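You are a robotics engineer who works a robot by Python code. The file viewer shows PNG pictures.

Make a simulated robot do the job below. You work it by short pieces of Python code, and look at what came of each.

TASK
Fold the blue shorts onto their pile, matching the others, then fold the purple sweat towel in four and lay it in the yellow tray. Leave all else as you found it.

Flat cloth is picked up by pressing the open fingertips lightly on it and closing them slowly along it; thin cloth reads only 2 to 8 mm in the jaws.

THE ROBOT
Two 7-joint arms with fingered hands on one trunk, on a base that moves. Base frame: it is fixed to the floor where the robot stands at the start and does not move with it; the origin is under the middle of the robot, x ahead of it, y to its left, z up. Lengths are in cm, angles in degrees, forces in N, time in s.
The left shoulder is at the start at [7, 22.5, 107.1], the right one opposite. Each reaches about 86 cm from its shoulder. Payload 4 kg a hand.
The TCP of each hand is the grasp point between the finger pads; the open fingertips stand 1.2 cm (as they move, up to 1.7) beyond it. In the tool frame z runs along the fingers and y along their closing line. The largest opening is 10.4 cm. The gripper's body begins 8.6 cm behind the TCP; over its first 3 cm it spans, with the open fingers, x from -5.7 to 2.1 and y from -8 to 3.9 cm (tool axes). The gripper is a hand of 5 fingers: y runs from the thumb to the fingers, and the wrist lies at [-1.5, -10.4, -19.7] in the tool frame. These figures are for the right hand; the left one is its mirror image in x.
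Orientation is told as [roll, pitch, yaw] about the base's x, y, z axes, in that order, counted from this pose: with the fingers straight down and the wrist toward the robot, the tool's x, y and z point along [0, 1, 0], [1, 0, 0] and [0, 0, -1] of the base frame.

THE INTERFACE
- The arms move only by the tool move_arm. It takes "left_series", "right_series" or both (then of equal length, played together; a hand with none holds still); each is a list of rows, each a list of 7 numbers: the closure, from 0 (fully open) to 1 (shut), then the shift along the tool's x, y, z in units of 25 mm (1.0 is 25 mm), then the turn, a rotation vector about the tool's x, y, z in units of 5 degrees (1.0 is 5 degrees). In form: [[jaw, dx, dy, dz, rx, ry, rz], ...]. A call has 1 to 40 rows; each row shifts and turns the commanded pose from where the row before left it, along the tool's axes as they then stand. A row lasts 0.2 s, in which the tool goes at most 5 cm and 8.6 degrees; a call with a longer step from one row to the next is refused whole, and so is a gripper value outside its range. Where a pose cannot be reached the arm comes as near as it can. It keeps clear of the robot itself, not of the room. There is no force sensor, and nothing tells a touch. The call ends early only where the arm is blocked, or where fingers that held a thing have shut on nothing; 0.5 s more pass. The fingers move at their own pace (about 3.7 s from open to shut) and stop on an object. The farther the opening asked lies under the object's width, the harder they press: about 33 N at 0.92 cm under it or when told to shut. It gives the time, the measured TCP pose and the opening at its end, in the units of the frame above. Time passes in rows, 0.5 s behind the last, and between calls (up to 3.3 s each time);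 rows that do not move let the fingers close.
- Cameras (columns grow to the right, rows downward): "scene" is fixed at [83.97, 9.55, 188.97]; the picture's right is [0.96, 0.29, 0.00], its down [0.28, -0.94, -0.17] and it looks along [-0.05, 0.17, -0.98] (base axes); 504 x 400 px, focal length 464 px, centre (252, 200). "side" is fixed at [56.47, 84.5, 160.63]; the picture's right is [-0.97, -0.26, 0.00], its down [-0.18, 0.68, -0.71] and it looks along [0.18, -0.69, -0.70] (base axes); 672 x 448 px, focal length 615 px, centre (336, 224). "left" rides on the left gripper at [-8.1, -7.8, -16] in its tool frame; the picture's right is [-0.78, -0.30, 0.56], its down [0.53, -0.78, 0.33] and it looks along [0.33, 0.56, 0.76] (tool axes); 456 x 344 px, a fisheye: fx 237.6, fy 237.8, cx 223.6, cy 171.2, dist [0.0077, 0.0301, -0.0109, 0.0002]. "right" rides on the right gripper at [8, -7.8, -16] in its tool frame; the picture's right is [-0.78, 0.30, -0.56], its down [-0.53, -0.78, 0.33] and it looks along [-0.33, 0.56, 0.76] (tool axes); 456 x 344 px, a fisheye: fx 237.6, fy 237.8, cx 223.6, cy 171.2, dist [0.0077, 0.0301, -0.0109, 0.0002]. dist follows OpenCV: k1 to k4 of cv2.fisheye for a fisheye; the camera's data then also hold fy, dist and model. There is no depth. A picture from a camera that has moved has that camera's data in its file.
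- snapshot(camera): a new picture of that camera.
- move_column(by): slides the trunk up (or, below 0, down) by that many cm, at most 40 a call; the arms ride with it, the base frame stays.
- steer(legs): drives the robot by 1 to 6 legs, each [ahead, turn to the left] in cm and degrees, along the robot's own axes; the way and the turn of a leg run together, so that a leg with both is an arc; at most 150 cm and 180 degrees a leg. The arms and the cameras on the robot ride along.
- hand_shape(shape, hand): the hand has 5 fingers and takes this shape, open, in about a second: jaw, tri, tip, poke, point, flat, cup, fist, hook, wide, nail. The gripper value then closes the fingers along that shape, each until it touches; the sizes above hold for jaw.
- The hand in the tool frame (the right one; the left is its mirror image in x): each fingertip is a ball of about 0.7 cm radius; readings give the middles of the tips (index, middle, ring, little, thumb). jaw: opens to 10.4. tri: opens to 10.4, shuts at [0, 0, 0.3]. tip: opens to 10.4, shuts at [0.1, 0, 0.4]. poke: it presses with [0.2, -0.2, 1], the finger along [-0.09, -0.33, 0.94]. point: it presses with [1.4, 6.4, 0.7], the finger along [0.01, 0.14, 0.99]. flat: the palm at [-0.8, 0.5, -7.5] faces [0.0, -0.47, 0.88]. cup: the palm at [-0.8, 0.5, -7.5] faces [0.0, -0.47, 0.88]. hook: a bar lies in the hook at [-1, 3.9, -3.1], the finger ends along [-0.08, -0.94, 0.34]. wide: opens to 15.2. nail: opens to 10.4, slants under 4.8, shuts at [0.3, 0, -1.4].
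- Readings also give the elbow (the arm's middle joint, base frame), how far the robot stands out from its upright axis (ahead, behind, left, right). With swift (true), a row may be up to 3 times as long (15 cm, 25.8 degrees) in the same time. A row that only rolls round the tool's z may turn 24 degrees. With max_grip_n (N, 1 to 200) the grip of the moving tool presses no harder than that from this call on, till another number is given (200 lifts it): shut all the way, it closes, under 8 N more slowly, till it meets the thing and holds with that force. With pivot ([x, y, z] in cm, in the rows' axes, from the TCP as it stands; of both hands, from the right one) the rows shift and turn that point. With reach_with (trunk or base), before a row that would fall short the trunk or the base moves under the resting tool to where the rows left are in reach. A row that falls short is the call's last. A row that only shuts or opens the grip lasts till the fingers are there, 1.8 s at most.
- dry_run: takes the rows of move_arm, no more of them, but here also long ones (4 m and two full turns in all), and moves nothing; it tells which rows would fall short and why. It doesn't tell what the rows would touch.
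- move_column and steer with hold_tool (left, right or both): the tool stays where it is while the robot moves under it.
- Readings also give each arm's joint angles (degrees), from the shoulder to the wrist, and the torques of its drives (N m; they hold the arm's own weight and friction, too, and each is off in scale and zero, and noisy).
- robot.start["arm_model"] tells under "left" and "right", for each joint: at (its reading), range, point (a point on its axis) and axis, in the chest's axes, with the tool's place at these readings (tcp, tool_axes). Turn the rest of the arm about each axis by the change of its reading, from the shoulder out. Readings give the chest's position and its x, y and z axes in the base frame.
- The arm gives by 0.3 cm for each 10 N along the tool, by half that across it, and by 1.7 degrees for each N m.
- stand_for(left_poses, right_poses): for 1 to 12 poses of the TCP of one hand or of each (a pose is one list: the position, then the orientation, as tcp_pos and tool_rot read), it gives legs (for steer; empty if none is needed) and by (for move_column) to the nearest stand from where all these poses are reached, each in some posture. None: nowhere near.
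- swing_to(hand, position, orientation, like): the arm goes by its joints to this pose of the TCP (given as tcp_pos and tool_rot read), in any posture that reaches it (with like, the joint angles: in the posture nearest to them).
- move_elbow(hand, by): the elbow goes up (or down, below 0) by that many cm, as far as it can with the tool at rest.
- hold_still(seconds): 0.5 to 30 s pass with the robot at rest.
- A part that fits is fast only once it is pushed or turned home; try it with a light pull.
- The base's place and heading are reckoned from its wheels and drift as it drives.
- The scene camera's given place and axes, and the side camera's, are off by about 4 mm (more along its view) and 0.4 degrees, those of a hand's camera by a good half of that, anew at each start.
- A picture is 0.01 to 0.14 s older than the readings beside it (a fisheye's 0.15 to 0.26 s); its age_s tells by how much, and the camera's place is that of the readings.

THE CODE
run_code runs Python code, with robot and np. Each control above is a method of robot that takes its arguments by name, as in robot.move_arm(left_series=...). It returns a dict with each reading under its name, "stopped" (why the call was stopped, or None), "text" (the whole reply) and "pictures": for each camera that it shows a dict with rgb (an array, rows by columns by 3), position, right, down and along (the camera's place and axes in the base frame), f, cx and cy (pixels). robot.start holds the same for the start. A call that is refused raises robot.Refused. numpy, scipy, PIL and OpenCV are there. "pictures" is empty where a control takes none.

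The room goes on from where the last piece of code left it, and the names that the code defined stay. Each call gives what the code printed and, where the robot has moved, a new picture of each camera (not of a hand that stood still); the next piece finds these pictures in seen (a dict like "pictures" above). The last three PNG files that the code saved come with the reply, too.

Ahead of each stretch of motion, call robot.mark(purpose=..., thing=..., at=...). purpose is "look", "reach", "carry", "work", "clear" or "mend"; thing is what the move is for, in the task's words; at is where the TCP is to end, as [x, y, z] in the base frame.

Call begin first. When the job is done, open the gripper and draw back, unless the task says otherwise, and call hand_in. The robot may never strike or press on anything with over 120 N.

Request:
begin()

```text
The code runs in /workdir/runs/start0.
t: 0.0
left_tcp_pos: [33.88, 43.48, 100.09]
left_tool_rot: [0.0, 0.0, -0.1]
left_grip_width: 10.36
left_shape: jaw
left_fingertips: [[-0.63, 5.82, 0.32], [1.06, 5.87, 0.4], [2.78, 6.01, -0.01], [4.36, 5.69, -1.87], [0.0, -5.84, 0.25]]
left_joint angles: [62.7, 121.8, -45.7, 130.3, 103.5, -60.4, 17.5]
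left_joint torques: [0.51, 4.58, 4.78, -2.09, -0.24, 0.6, -0.02]
left_elbow: [-6.7, 51.3, 115.8]
right_tcp_pos: [43.53, 7.27, 95.53]
right_tool_rot: [0.0, 0.0, 0.0]
right_grip_width: 10.36
right_shape: jaw
right_fingertips: [[0.65, 5.78, 0.32], [-1.12, 5.81, 0.38], [-2.78, 5.9, -0.08], [-4.32, 5.7, -1.92], [0.03, -5.97, 0.24]]
right_joint angles: [108.6, 7.5, -91.1, 111.7, -108.3, 93.4, -76.1]
right_joint torques: [16.12, 2.36, 9.82, -0.88, -0.61, 0.14, 0.01]
right_elbow: [38.3, -24.8, 117.6]
trunk travel left (down, up): [-56.6, 37.4]
robot x, y, heading: [0.07, -0.24, -0.1]
stands out: [51.0, 27.0, 58.0, 31.0]
chest position: [0.01, 0.02, 107.13]
chest axes: [[1.0, 0.0, -0.0001], [0.0, 1.0, -0.0002], [0.0001, 0.0002, 1.0]]
at 0 s; pictures: scene, right, left, side
```

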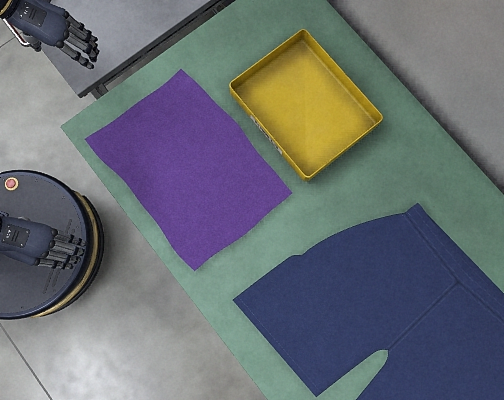

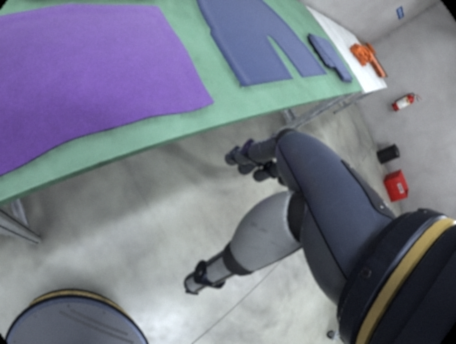

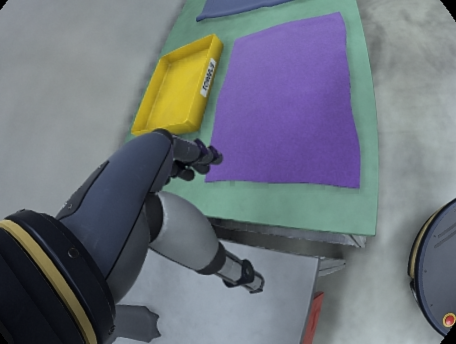

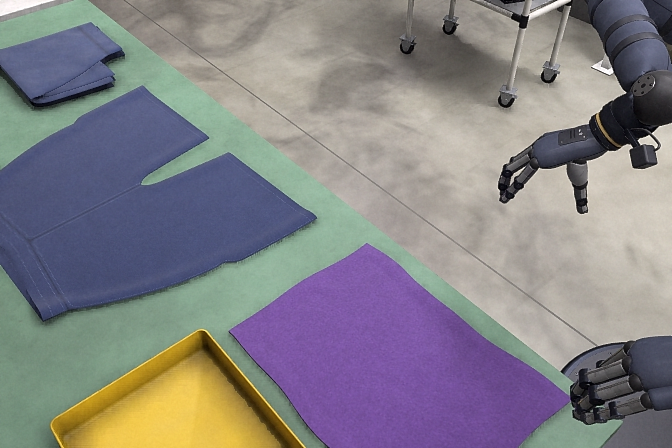

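```python
import numpy as np, cv2, json
from PIL import Image
S=robot.start
print(S.keys())
for k,p in S['pictures'].items():
    print(k,{a:(b if a!='rgb' else b.shape) for a,b in p.items()})
print(json.dumps(S['arm_model']))
for k in ['scene','side','right']:
    im=S['pictures'][k]['rgb']
    Image.fromarray(im).resize((im.shape[1]*3 if k!='side' else im.shape[1]*2,im.shape[0]*3 if k!='side' else im.shape[0]*2),Image.LANCZOS).save(f'{k}0.png')
print(dir(robot))
```

```text
dict_keys(['stopped', 'text', 't', 'left_tcp_pos', 'left_tool_rot', 'left_grip_width', 'left_shape', 'left_fingertips', 'left_joint angles', 'left_joint torques', 'left_elbow', 'right_tcp_pos', 'right_tool_rot', 'right_grip_width', 'right_shape', 'right_fingertips', 'right_joint angles', 'right_joint torques', 'right_elbow', 'trunk travel left (down, up)', 'robot x, y, heading', 'stands out', 'chest position', 'chest axes', 'pictures', 'arm_model'])
scene {'position': array([ 83.97,   9.55, 188.97]), 'right': array([0.958 , 0.2869, 0.    ]), 'down': array([ 0.2825, -0.9432, -0.1747]), 'along': array([-0.0501,  0.1674, -0.9846]), 'f': 463.6, 'cx': 252.0, 'cy': 200.0, 'age_s': 0.115, 'rgb': (400, 504, 3)}
right {'position': array([ 35.74,  15.17, 111.43]), 'right': array([ 0.2954, -0.7767,  0.5563]), 'down': array([-0.7769, -0.5341, -0.3333]), 'along': array([ 0.5561, -0.3337, -0.7612]), 'f': 237.6, 'cx': 223.6, 'cy': 171.2, 'fy': 237.8, 'dist': array([ 0.0077,  0.0301, -0.0109,  0.0002]), 'model': 'fisheye', 'age_s': 0.205, 'rgb': (344, 456, 3)}
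left {'position': array([ 26.07,  35.4 , 116.11]), 'right': array([-0.2969, -0.7753, -0.5574]), 'down': array([-0.7761,  0.5361, -0.3322]), 'along': array([ 0.5564,  0.3338, -0.7609]), 'f': 237.6, 'cx': 223.6, 'cy': 171.2, 'fy': 237.8, 'dist': array([ 0.0077,  0.0301, -0.0109,  0.0002]), 'model': 'fisheye', 'age_s': 0.231, 'rgb': (344, 456, 3)}
side {'position': array([ 56.47,  84.5 , 160.63]), 'right': array([-0.9664, -0.2569,  0.    ]), 'down': array([-0.18  ,  0.6769, -0.7138]), 'along': array([ 0.1834, -0.6898, -0.7004]), 'f': 615.4, 'cx': 336.0, 'cy': 224.0, 'age_s': 0.12, 'rgb': (448, 672, 3)}
{"left": {"at": [62.72, 121.78, -45.72, 130.31, 103.51, -60.36, 17.5], "range": [[-66.0, 170.0], [-23.0, 147.0], [-147.0, 147.0], [2.0, 144.0], [-164.0, 164.0], [-115.0, 115.0], [-172.0, 172.0]], "point": [[6.99, 15.48, 0.01], [6.99, 22.48, 0.01], [2.35, 30.89, 2.4], [-6.74, 51.28, 8.67], [3.18, 50.46, 10.51], [23.4, 44.93, 12.71], [26.71, 44.93, 8.32]], "axis": [[0.0, -1.0, -0.0002], [0.4582, -0.0002, 0.8888], [0.4682, -0.85, -0.2415], [0.1994, 0.3679, -0.9082], [-0.9593, 0.2623, -0.1044], [-0.2409, -0.9534, -0.1818], [-0.6024, 0.0, 0.7982]], "slides": [false, false, false, false, false, false, false], "tcp": [33.85, 43.44, -7.01], "tool_axes": [[0.0009, 1.0, 0.0008], [1.0, -0.0009, 0.0007], [0.0007, 0.0008, -1.0]]}, "right": {"at": [108.64, 7.46, -91.14, 111.71, -108.28, 93.42, -76.09], "range": [[-66.0, 170.0], [-23.0, 147.0], [-147.0, 147.0], [2.0, 144.0], [-164.0, 164.0], [-115.0, 115.0], [-172.0, 172.0]], "point": [[6.99, -15.52, 0.0], [6.99, -22.52, 0.0], [16.29, -23.81, 3.14], [38.25, -24.82, 10.51], [37.84, -14.72, 10.16], [33.04, 5.71, 8.14], [36.36, 5.71, 3.75]], "axis": [[0.0, -1.0, -0.0002], [0.3197, 0.0002, -0.9475], [0.9395, -0.1298, 0.317], [-0.3172, 0.0196, 0.9481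], [-0.2274, 0.9691, -0.0961], [-0.7747, -0.2398, -0.5851], [0.6025, 0.0007, -0.7981]], "slides": [false, false, false, false, false, false, false], "tcp": [43.5, 7.23, -11.58], "tool_axes": [[0.0, 1.0, 0.0009], [1.0, 0.0, 0.0009], [0.0009, 0.0009, -1.0]]}}
['Refused', '__class__', '__delattr__', '__dict__', '__dir__', '__doc__', '__eq__', '__firstlineno__', '__format__', '__ge__', '__getattr__', '__getattribute__', '__getstate__', '__gt__', '__hash__', '__init__', '__init_subclass__', '__le__', '__lt__', '__module__', '__ne__', '__new__', '__reduce__', '__reduce_ex__', '__repr__', '__setattr__', '__sizeof__', '__static_attributes__', '__str__', '__subclasshook__', '__weakref__', '_answer', '_n', 'start']
at 0 s; pictures: scene0.png, side0.png, right0.png
```

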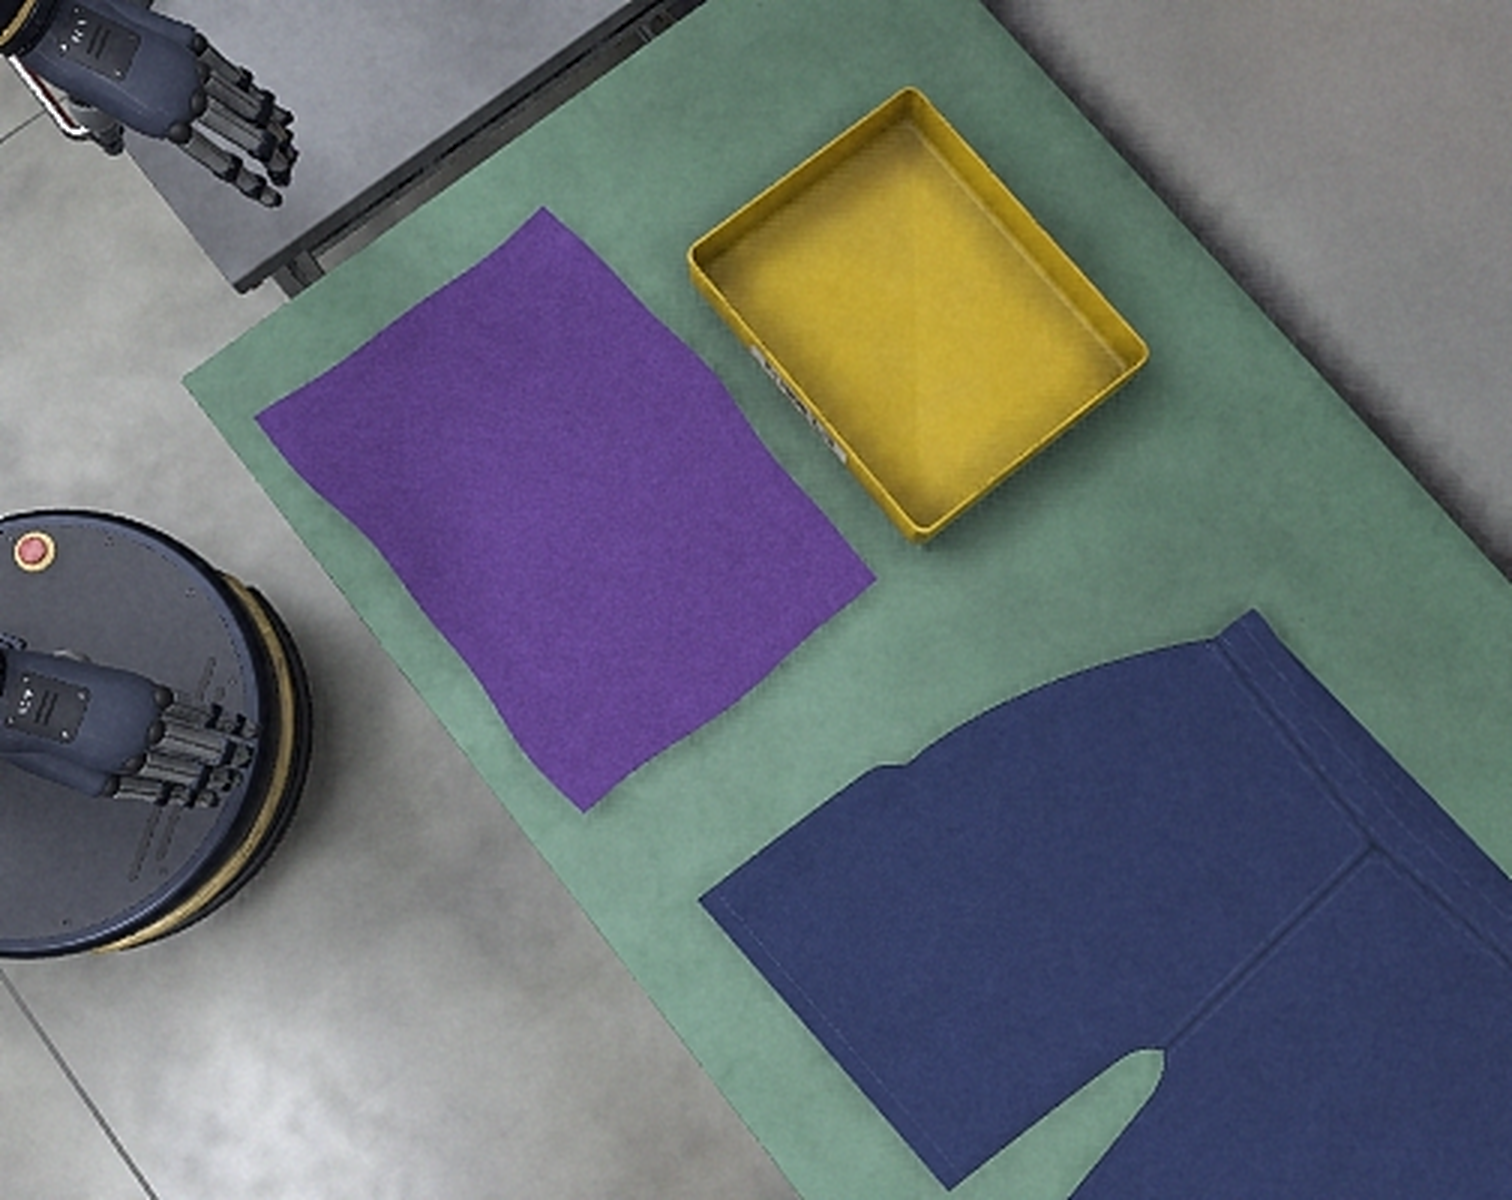

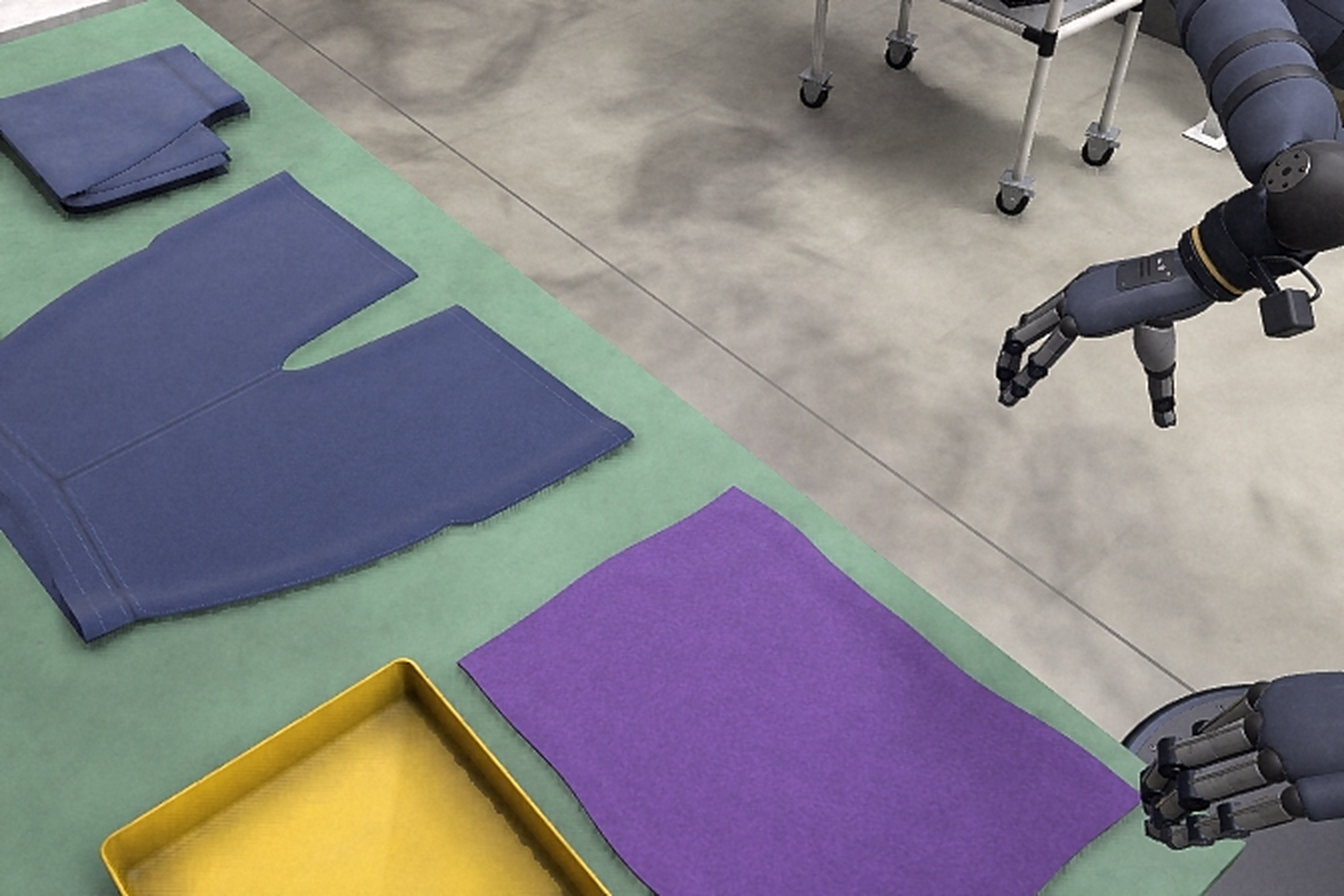

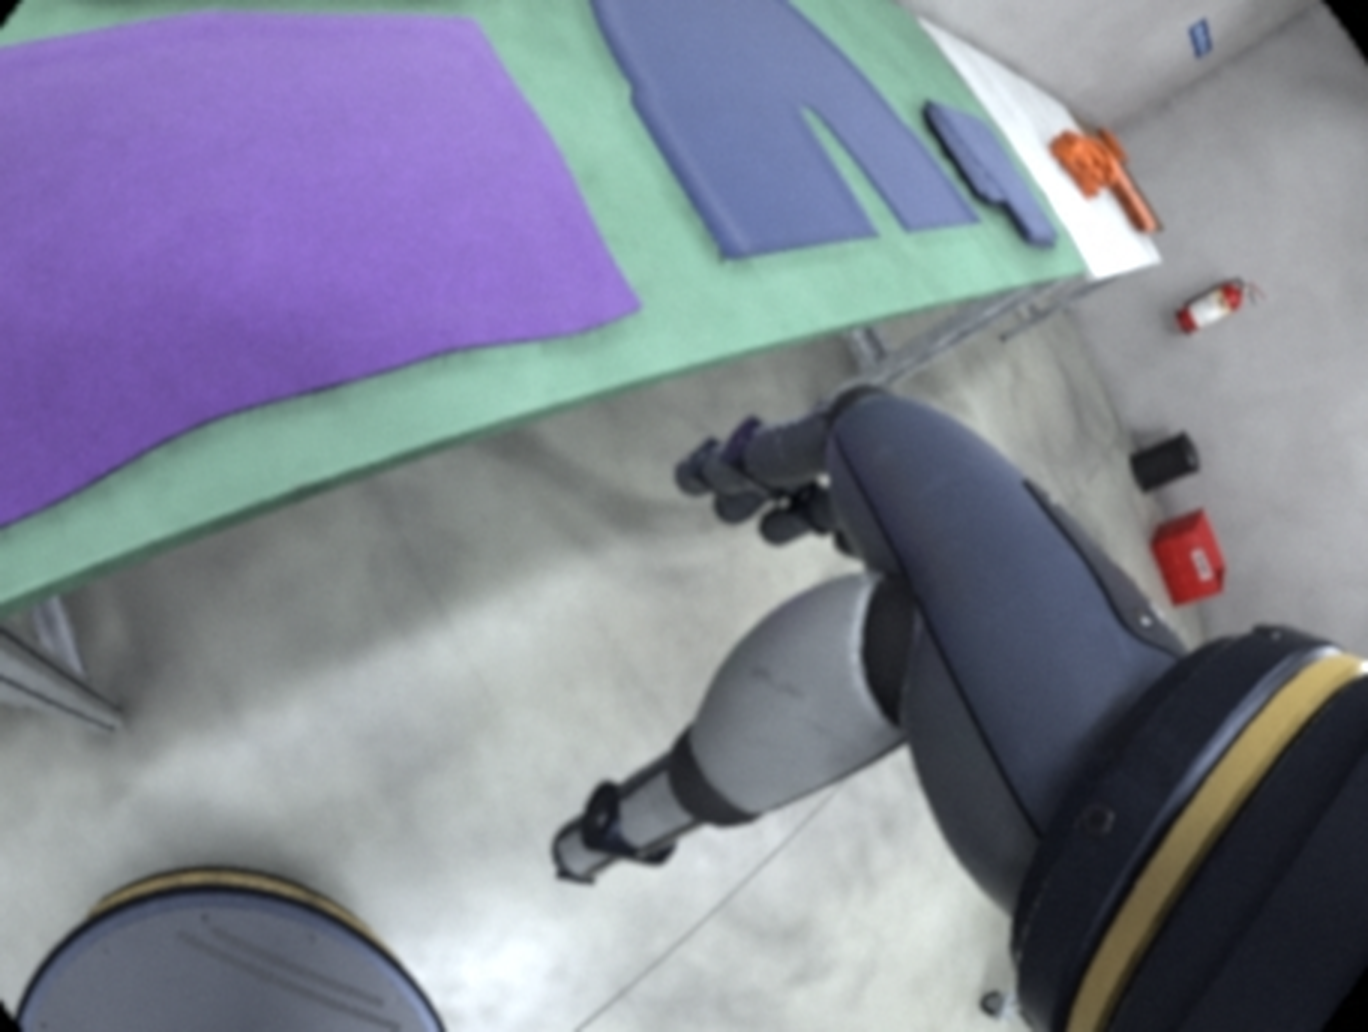

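```python
def ray(p,u,v):
    if p.get('model')=='fisheye':
        K=np.array([[p['f'],0,p['cx']],[0,p['fy'],p['cy']],[0,0,1.]])
        n=cv2.fisheye.undistortPoints(np.array([[[u,v]]],float),K,np.array(p['dist'],float))[0,0]
        x,y=n
    else:
        x=(u-p['cx'])/p['f'];y=(v-p['cy'])/p['f']
    d=x*np.array(p['right'])+y*np.array(p['down'])+np.array(p['along'])
    return np.array(p['position'],float),d/np.linalg.norm(d)
def onz(p,u,v,z):
    o,d=ray(p,u,v);return o+d*(z-o[2])/d[2]
def tri(obs):
    A=np.zeros((3,3));b=np.zeros(3);R=[]
    for p,u,v in obs:
        o,d=ray(p,u,v);M=np.eye(3)-np.outer(d,d);A+=M;b+=M@o;R.append((o,M))
    X=np.linalg.solve(A,b)
    return X,[round(float(np.linalg.norm(M@(X-o))),2) for o,M in R]
def proj(p,X):
    X=np.asarray(X,float);D=X-np.array(p['position'])
    x=D@np.array(p['right']);y=D@np.array(p['down']);z=D@np.array(p['along'])
    if p.get('model')=='fisheye':
        r=np.hypot(x,y)+1e-9;th=np.arctan2(r,z);k=p['dist']
        td=th*(1+k[0]*th**2+k[1]*th**4+k[2]*th**6+k[3]*th**8)
        return np.stack([p['cx']+p['f']*td*x/r,p['cy']+p['fy']*td*y/r],-1)
    return np.stack([p['cx']+p['f']*x/z,p['cy']+p['f']*y/z],-1)
P0=S['pictures']
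sc,sd,rc,lc=P0['scene'],P0['side'],P0['right'],P0['left']
np.set_printoptions(precision=2,suppress=True,linewidth=150)
# pixel convention: upsampled px / k - 0.5 (pixel centres at integers)?  try continuous
pts={'tw_nr':((584,812),(734,486),(640,307)),'tw_fr':((877,578),(457,663),(473,19)),'tw_nl':((254,416),(1141,799),None),
'sh_hemL_out':((698,900),(635,436),(724,260)),'sh_hemL_in':((949,1190),(457,304),(878,235)),'crotch':((1165,1050),(281,369),(803,106)),'waistL':((1254,608),(87,641),None),'seam':((1375,848),(63,481),None),
'tray_nr':((921,535),(404,659),None),'tray_fr':((1148,353),(102,848),None)}
for k,(a,b,c) in pts.items():
    ob=[(sc,a[0]/3,a[1]/3),(sd,b[0]/2,b[1]/2)]
    print(k,tri(ob), tri(ob+[(rc,c[0]/3-.5,c[1]/3-.5)]) if c else '')
```

```text
tw_nr (array([70.67,  8.34, 80.04]), [0.23, 0.23]) (array([70.69,  8.66, 80.39]), [0.43, 0.15, 0.32])
tw_fr (array([87.53, 32.76, 79.77]), [0.39, 0.39]) (array([87.47, 32.91, 80.25]), [0.5, 0.37, 0.2])
tw_nl (array([35.  , 31.05, 79.58]), [0.3, 0.3]) 
sh_hemL_out (array([81.1 ,  4.52, 80.19]), [0.24, 0.24]) (array([81.09,  4.79, 80.4 ]), [0.4, 0.17, 0.3])
sh_hemL_in (array([105.05, -10.23,  79.98]), [0.23, 0.23]) (array([105.04,  -9.96,  80.  ]), [0.4, 0.19, 0.41])
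crotch (array([118.09,   4.07,  79.89]), [0.28, 0.28]) (array([118.05,   4.17,  79.95]), [0.33, 0.26, 0.13])
waistL (array([116.72,  38.88,  80.48]), [0.35, 0.35]) 
seam (array([130.02,  23.29,  79.79]), [0.2, 0.2]) 
tray_nr (array([89.81, 36.14, 84.02]), [0.47, 0.47]) 
tray_fr (array([103.03,  55.55,  84.06]), [0.43, 0.43])
at 0 s; pictures: none, as the robot has not moved
```

```python
ZT=79.7
e0=onz(sc,182/3,380/3,ZT);e1=onz(sc,803/3,1198/3,ZT);e2=onz(sd,175/2,0,ZT);e3=onz(sd,1245/2,845/2,ZT)
print(e0,e1,e2,e3)
for a,b in[(e0,e1),(e3,e2)]:
    d=b-a;print(np.degrees(np.arctan2(d[1],d[0])))
print(onz(sc,706/3,0,ZT),onz(sc,980/3,0,ZT),onz(sc,1511/3,580/3,ZT))
```

```text
[28.   32.18 79.7 ] [ 94.67 -14.01  79.7 ] [173.87 -68.41  79.7 ] [28.24 33.1  79.7 ]
-34.71434951188311
-34.878392540365745
[59.16 77.33 79.7 ] [81.85 84.12 79.7 ] [135.81  47.01  79.7 ]
at 0 s; pictures: none, as the robot has not moved
```

```python
TH=np.radians(55.2);O=np.array([28.0,32.4,0]);U=np.array([np.cos(TH),np.sin(TH),0]);V=np.array([-np.sin(TH),np.cos(TH),0]);Z=np.array([0,0,1.])
# table frame: a = into the table from the front edge, b = to the left (0 at left end, negative to right)
def W(a,b,z): return O+a*U+b*V+z*Z
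def T(X): X=np.asarray(X,float)-O; return np.array([X@U,X@V,X[2]])
def rect(p,z,a0,a1,b0,b1,s=8,grid=10,name=None,gain=1.0):
    aa=a1-(np.arange(int((a1-a0)*s))+.5)/s; bb=b1-(np.arange(int((b1-b0)*s))+.5)/s
    A,B=np.meshgrid(aa,bb,indexing='ij')
    X=O+A[...,None]*U+B[...,None]*V+z*Z
    uv=proj(p,X).astype(np.float32)
    if p.get('model')!='fisheye': uv-=.5
    im=cv2.remap(p['rgb'],uv[...,0],uv[...,1],cv2.INTER_CUBIC)
    im=np.clip(im*gain,0,255).astype(np.uint8).copy()
    if grid:
        ov=im.copy()
        for a in np.arange(np.ceil(a0/grid)*grid,a1,grid):
            y=int((a1-a)*s);cv2.line(ov,(0,y),(im.shape[1],y),(255,255,255),1);cv2.putText(im,str(int(a)),(2,y-2),0,.45,(255,255,0),1);cv2.putText(ov,str(int(a)),(2,y-2),0,.45,(255,255,0),1)
        for b in np.arange(np.ceil(b0/grid)*grid,b1,grid):
            x=int((b1-b)*s);cv2.line(ov,(x,0),(x,im.shape[0]),(255,255,255),1);cv2.putText(im,str(int(b)),(x+2,12),0,.45,(255,255,0),1);cv2.putText(ov,str(int(b)),(x+2,12),0,.45,(255,255,0),1)
        im=cv2.addWeighted(im,.75,ov,.25,0)
    if name: Image.fromarray(im).save(name)
    return im
rect(sc,ZT,-10,80,-130,10,10,name='r_scene.png')
rect(sd,ZT,-10,80,-190,10,8,name='r_side.png')
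rect(rc,ZT,-10,80,-190,10,8,name='r_right.png')
print(T([0,0,0]))
```

```text
[-42.59   4.5    0.  ]
at 0 s; pictures: r_scene.png, r_side.png, r_right.png
```

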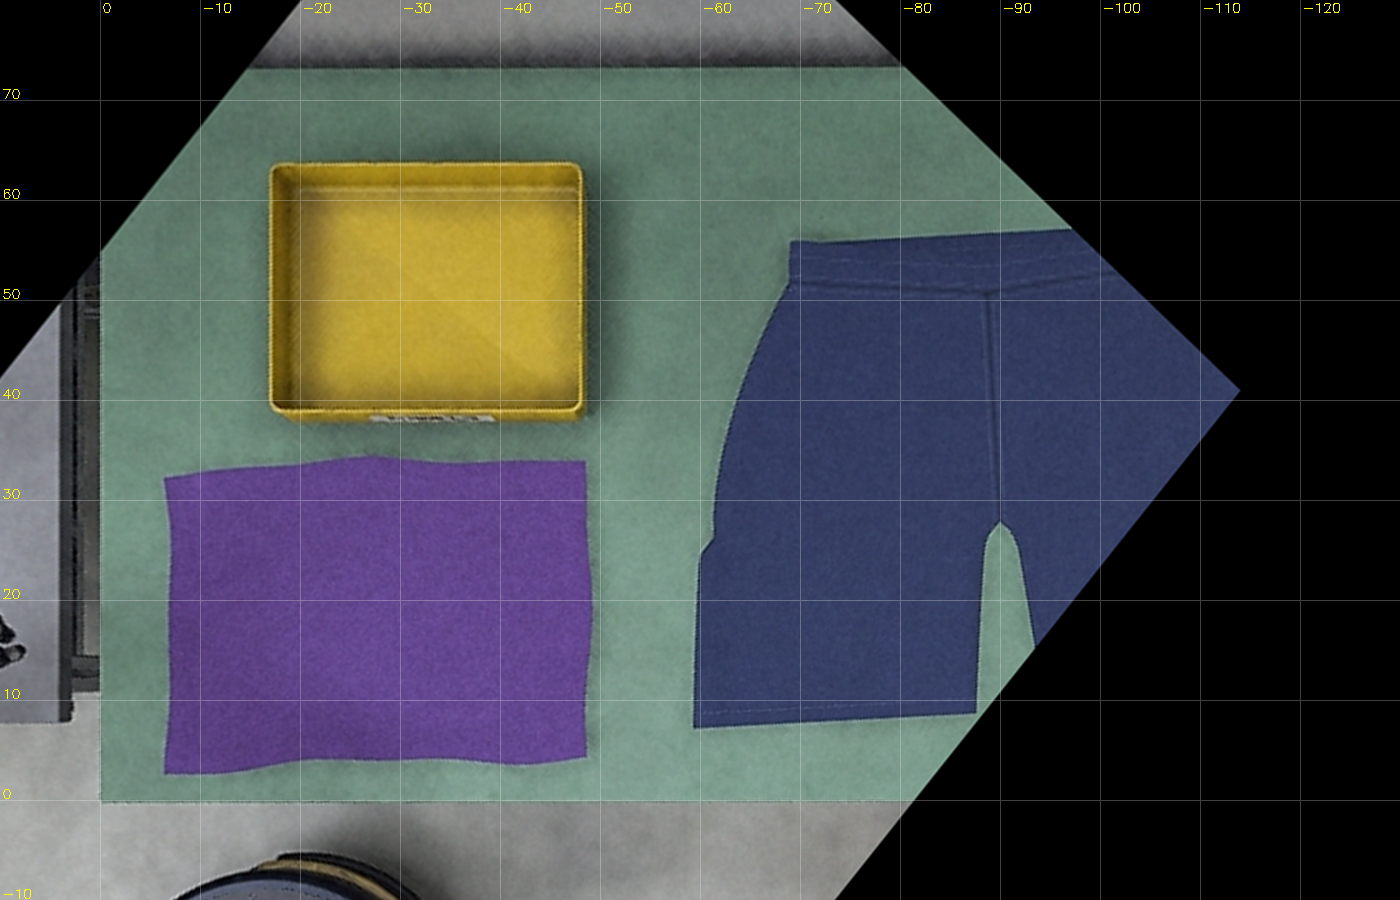

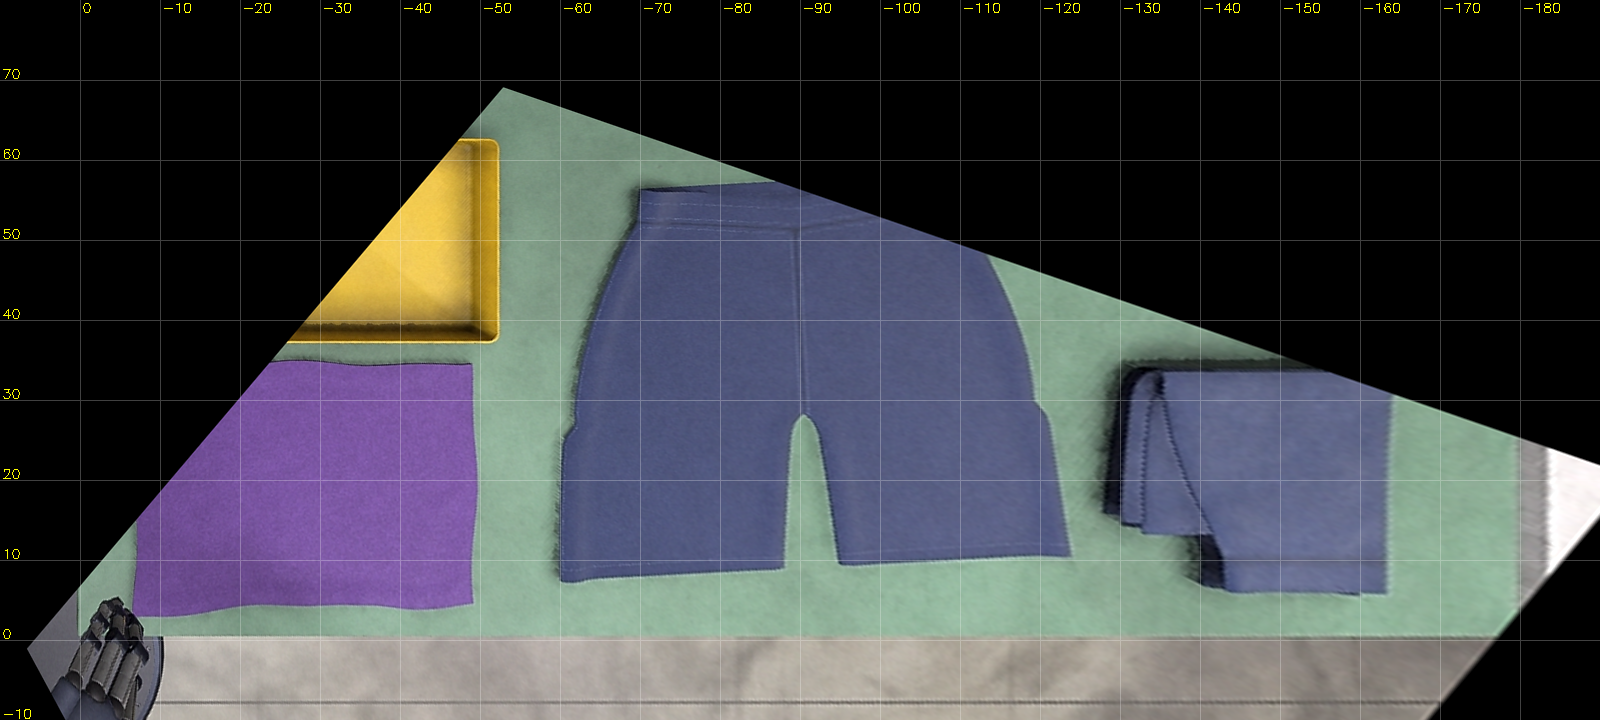

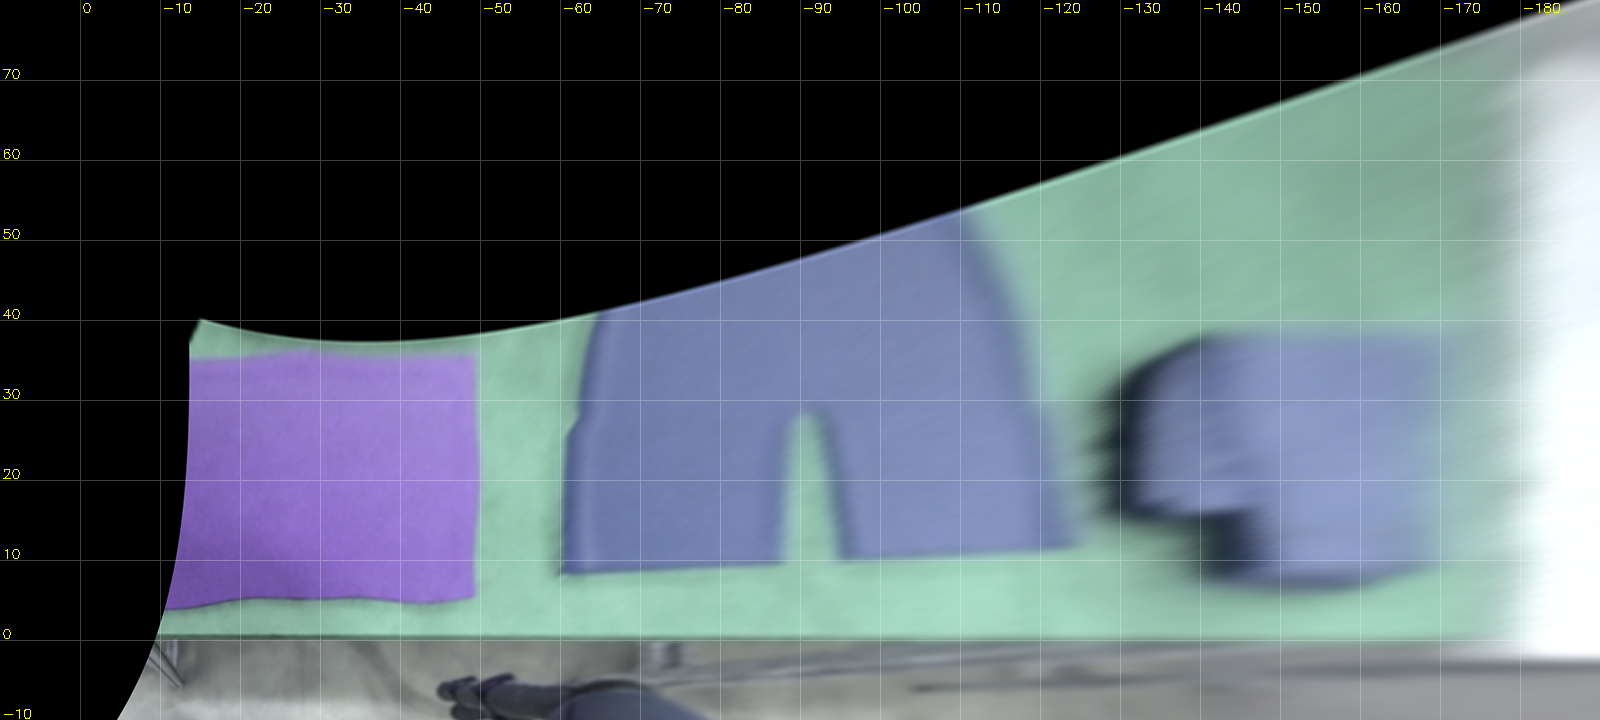

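```python
def avg(cam,n=6):
    ps=[robot.snapshot(camera=cam)['pictures'][cam] for i in range(n)]
    p=dict(ps[-1]);p['rgb']=np.mean([q['rgb'].astype(float) for q in ps],0).round().astype(np.uint8);return p
def crop(p,x0,y0,x1,y1,k,name,gam=1.0,gain=1.0):
    im=p['rgb'][y0:y1,x0:x1].astype(float)/255
    im=np.clip((im*gain)**gam,0,1)
    im=cv2.resize((im*255).astype(np.uint8),None,fx=k,fy=k,interpolation=cv2.INTER_CUBIC)
    Image.fromarray(im).save(name)
sd2=avg('side')
crop(sd2,0,10,140,120,10,'c1.png',0.75,1.3)
rect(sd2,82,-2,45,-170,-120,24,grid=5,name='c2.png',gain=1.6)
rc2=avg('right')
crop(rc2,290,20,370,100,12,'c3.png')
```

```text
at 0 s; pictures: c1.png, c2.png, c3.png
```

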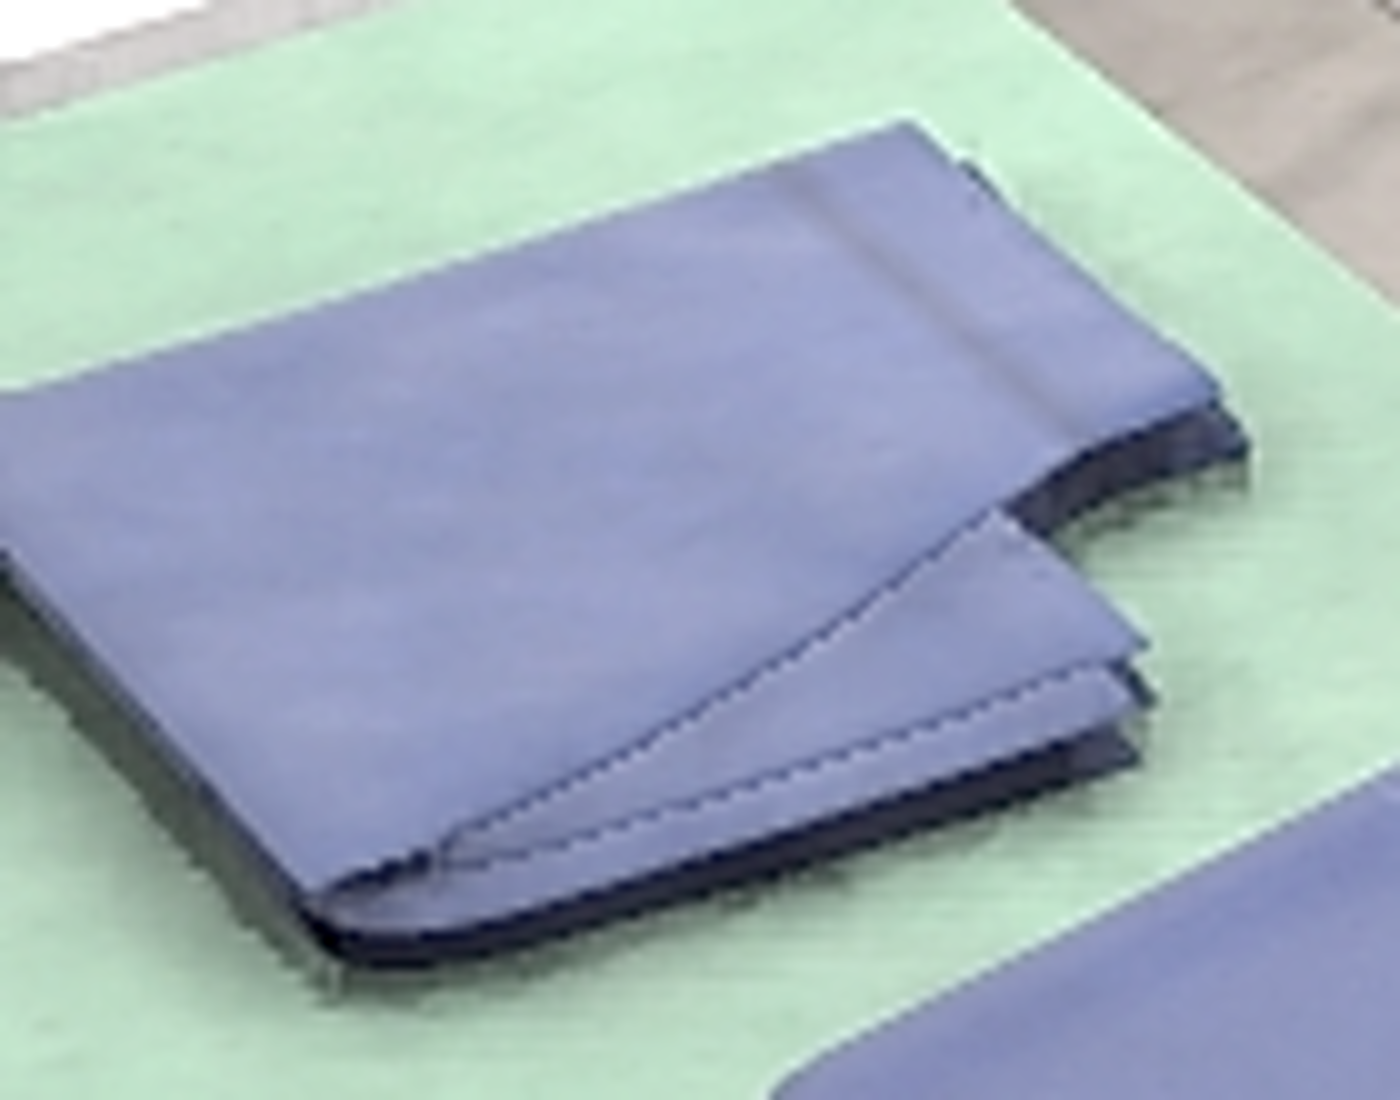

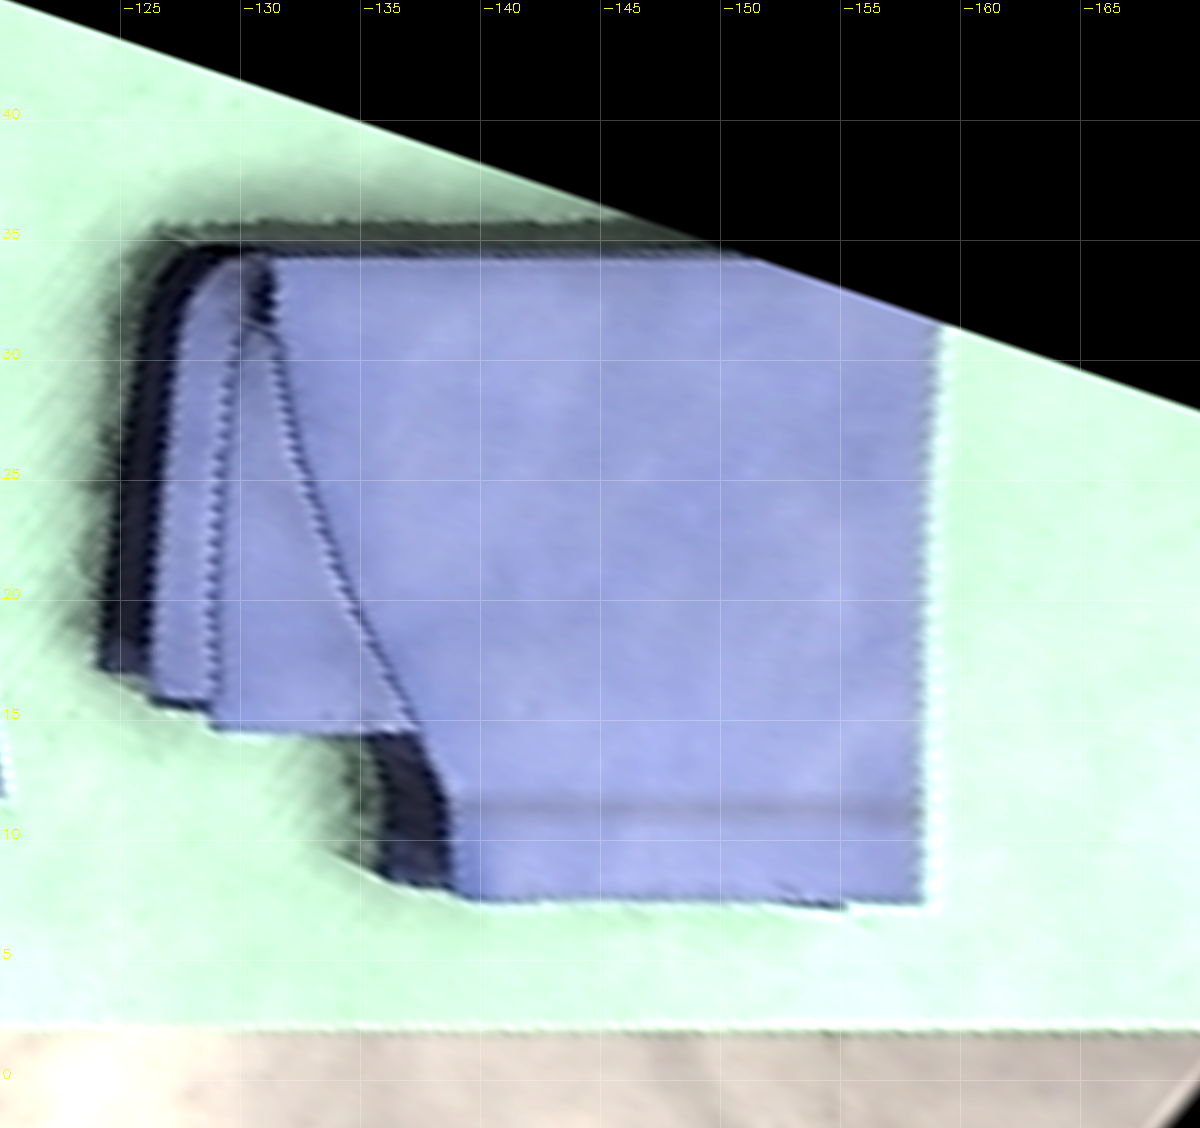

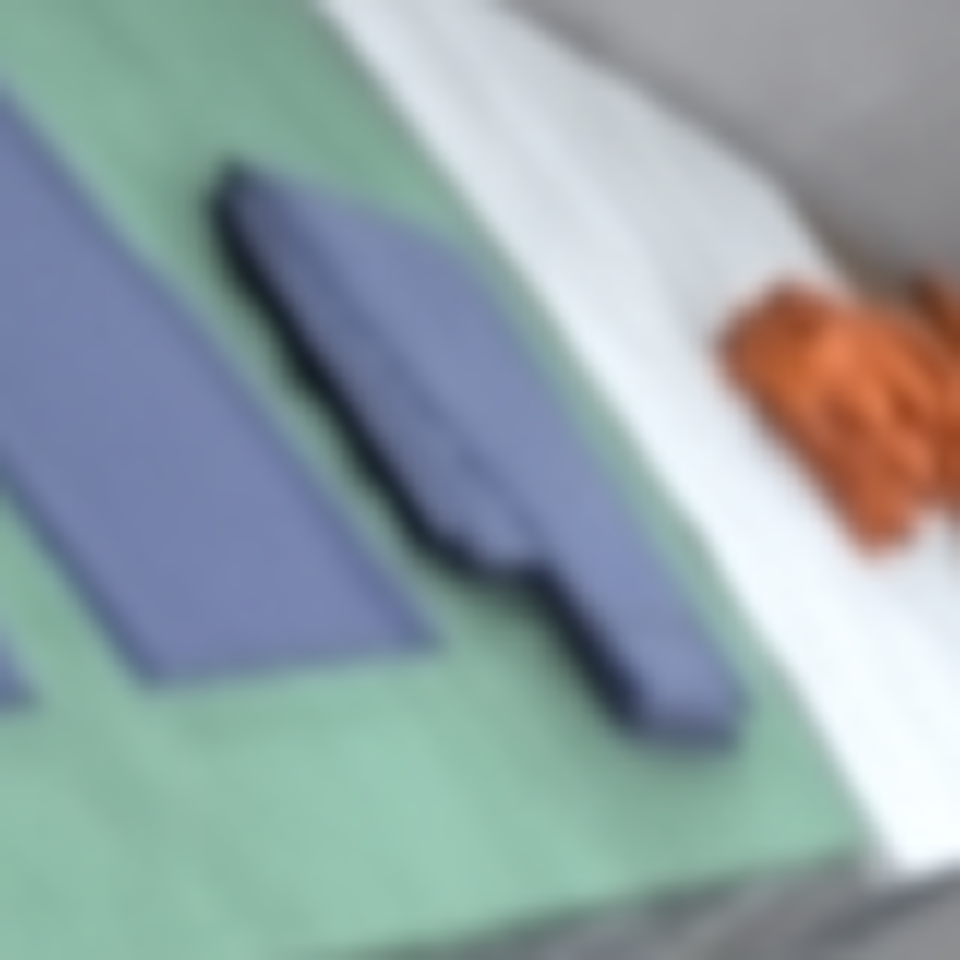

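```python
for n,(u,v) in {'w1':(812,105),'w2':(898,68),'w3':(1011,214),'w4':(1097,165),'foot':(1205,138)}.items():
    print(n,T(onz(sd,u/2,v/2,0)))
print('legs',T(onz(rc,125/3,725/3,0)),T(onz(rc,80/3,680/3,0)),T(onz(rc,880/3,385/3,0)),T(onz(rc,1000/3,340/3,0)))
print('red box, bin',T(onz(rc,1165/3,590/3,0)),T(onz(rc,1135/3,480/3,0)))
lc2=avg('left')
crop(lc2,0,0,456,344,3,'c1.png')
rect(rc2,0,-120,80,-260,40,4,grid=20,name='c2.png')
rect(lc2,ZT,-10,80,-110,30,10,name='c3.png')
```

```text
w1 [-157.11 -192.09    0.  ]
w2 [-189.15 -191.21    0.  ]
w3 [-156.56 -126.67    0.  ]
w4 [-189.35 -126.54    0.  ]
foot [-220.53 -116.64    0.  ]
legs [ 3.38 -4.55  0.  ] [11.81 -0.91  0.  ] [   4.07 -209.78    0.  ] [   1.99 -325.3     0.  ]
red box, bin [-156.71 -393.68    0.  ] [-100.36 -424.3     0.  ]
at 0 s; pictures: c1.png, c2.png, c3.png
```

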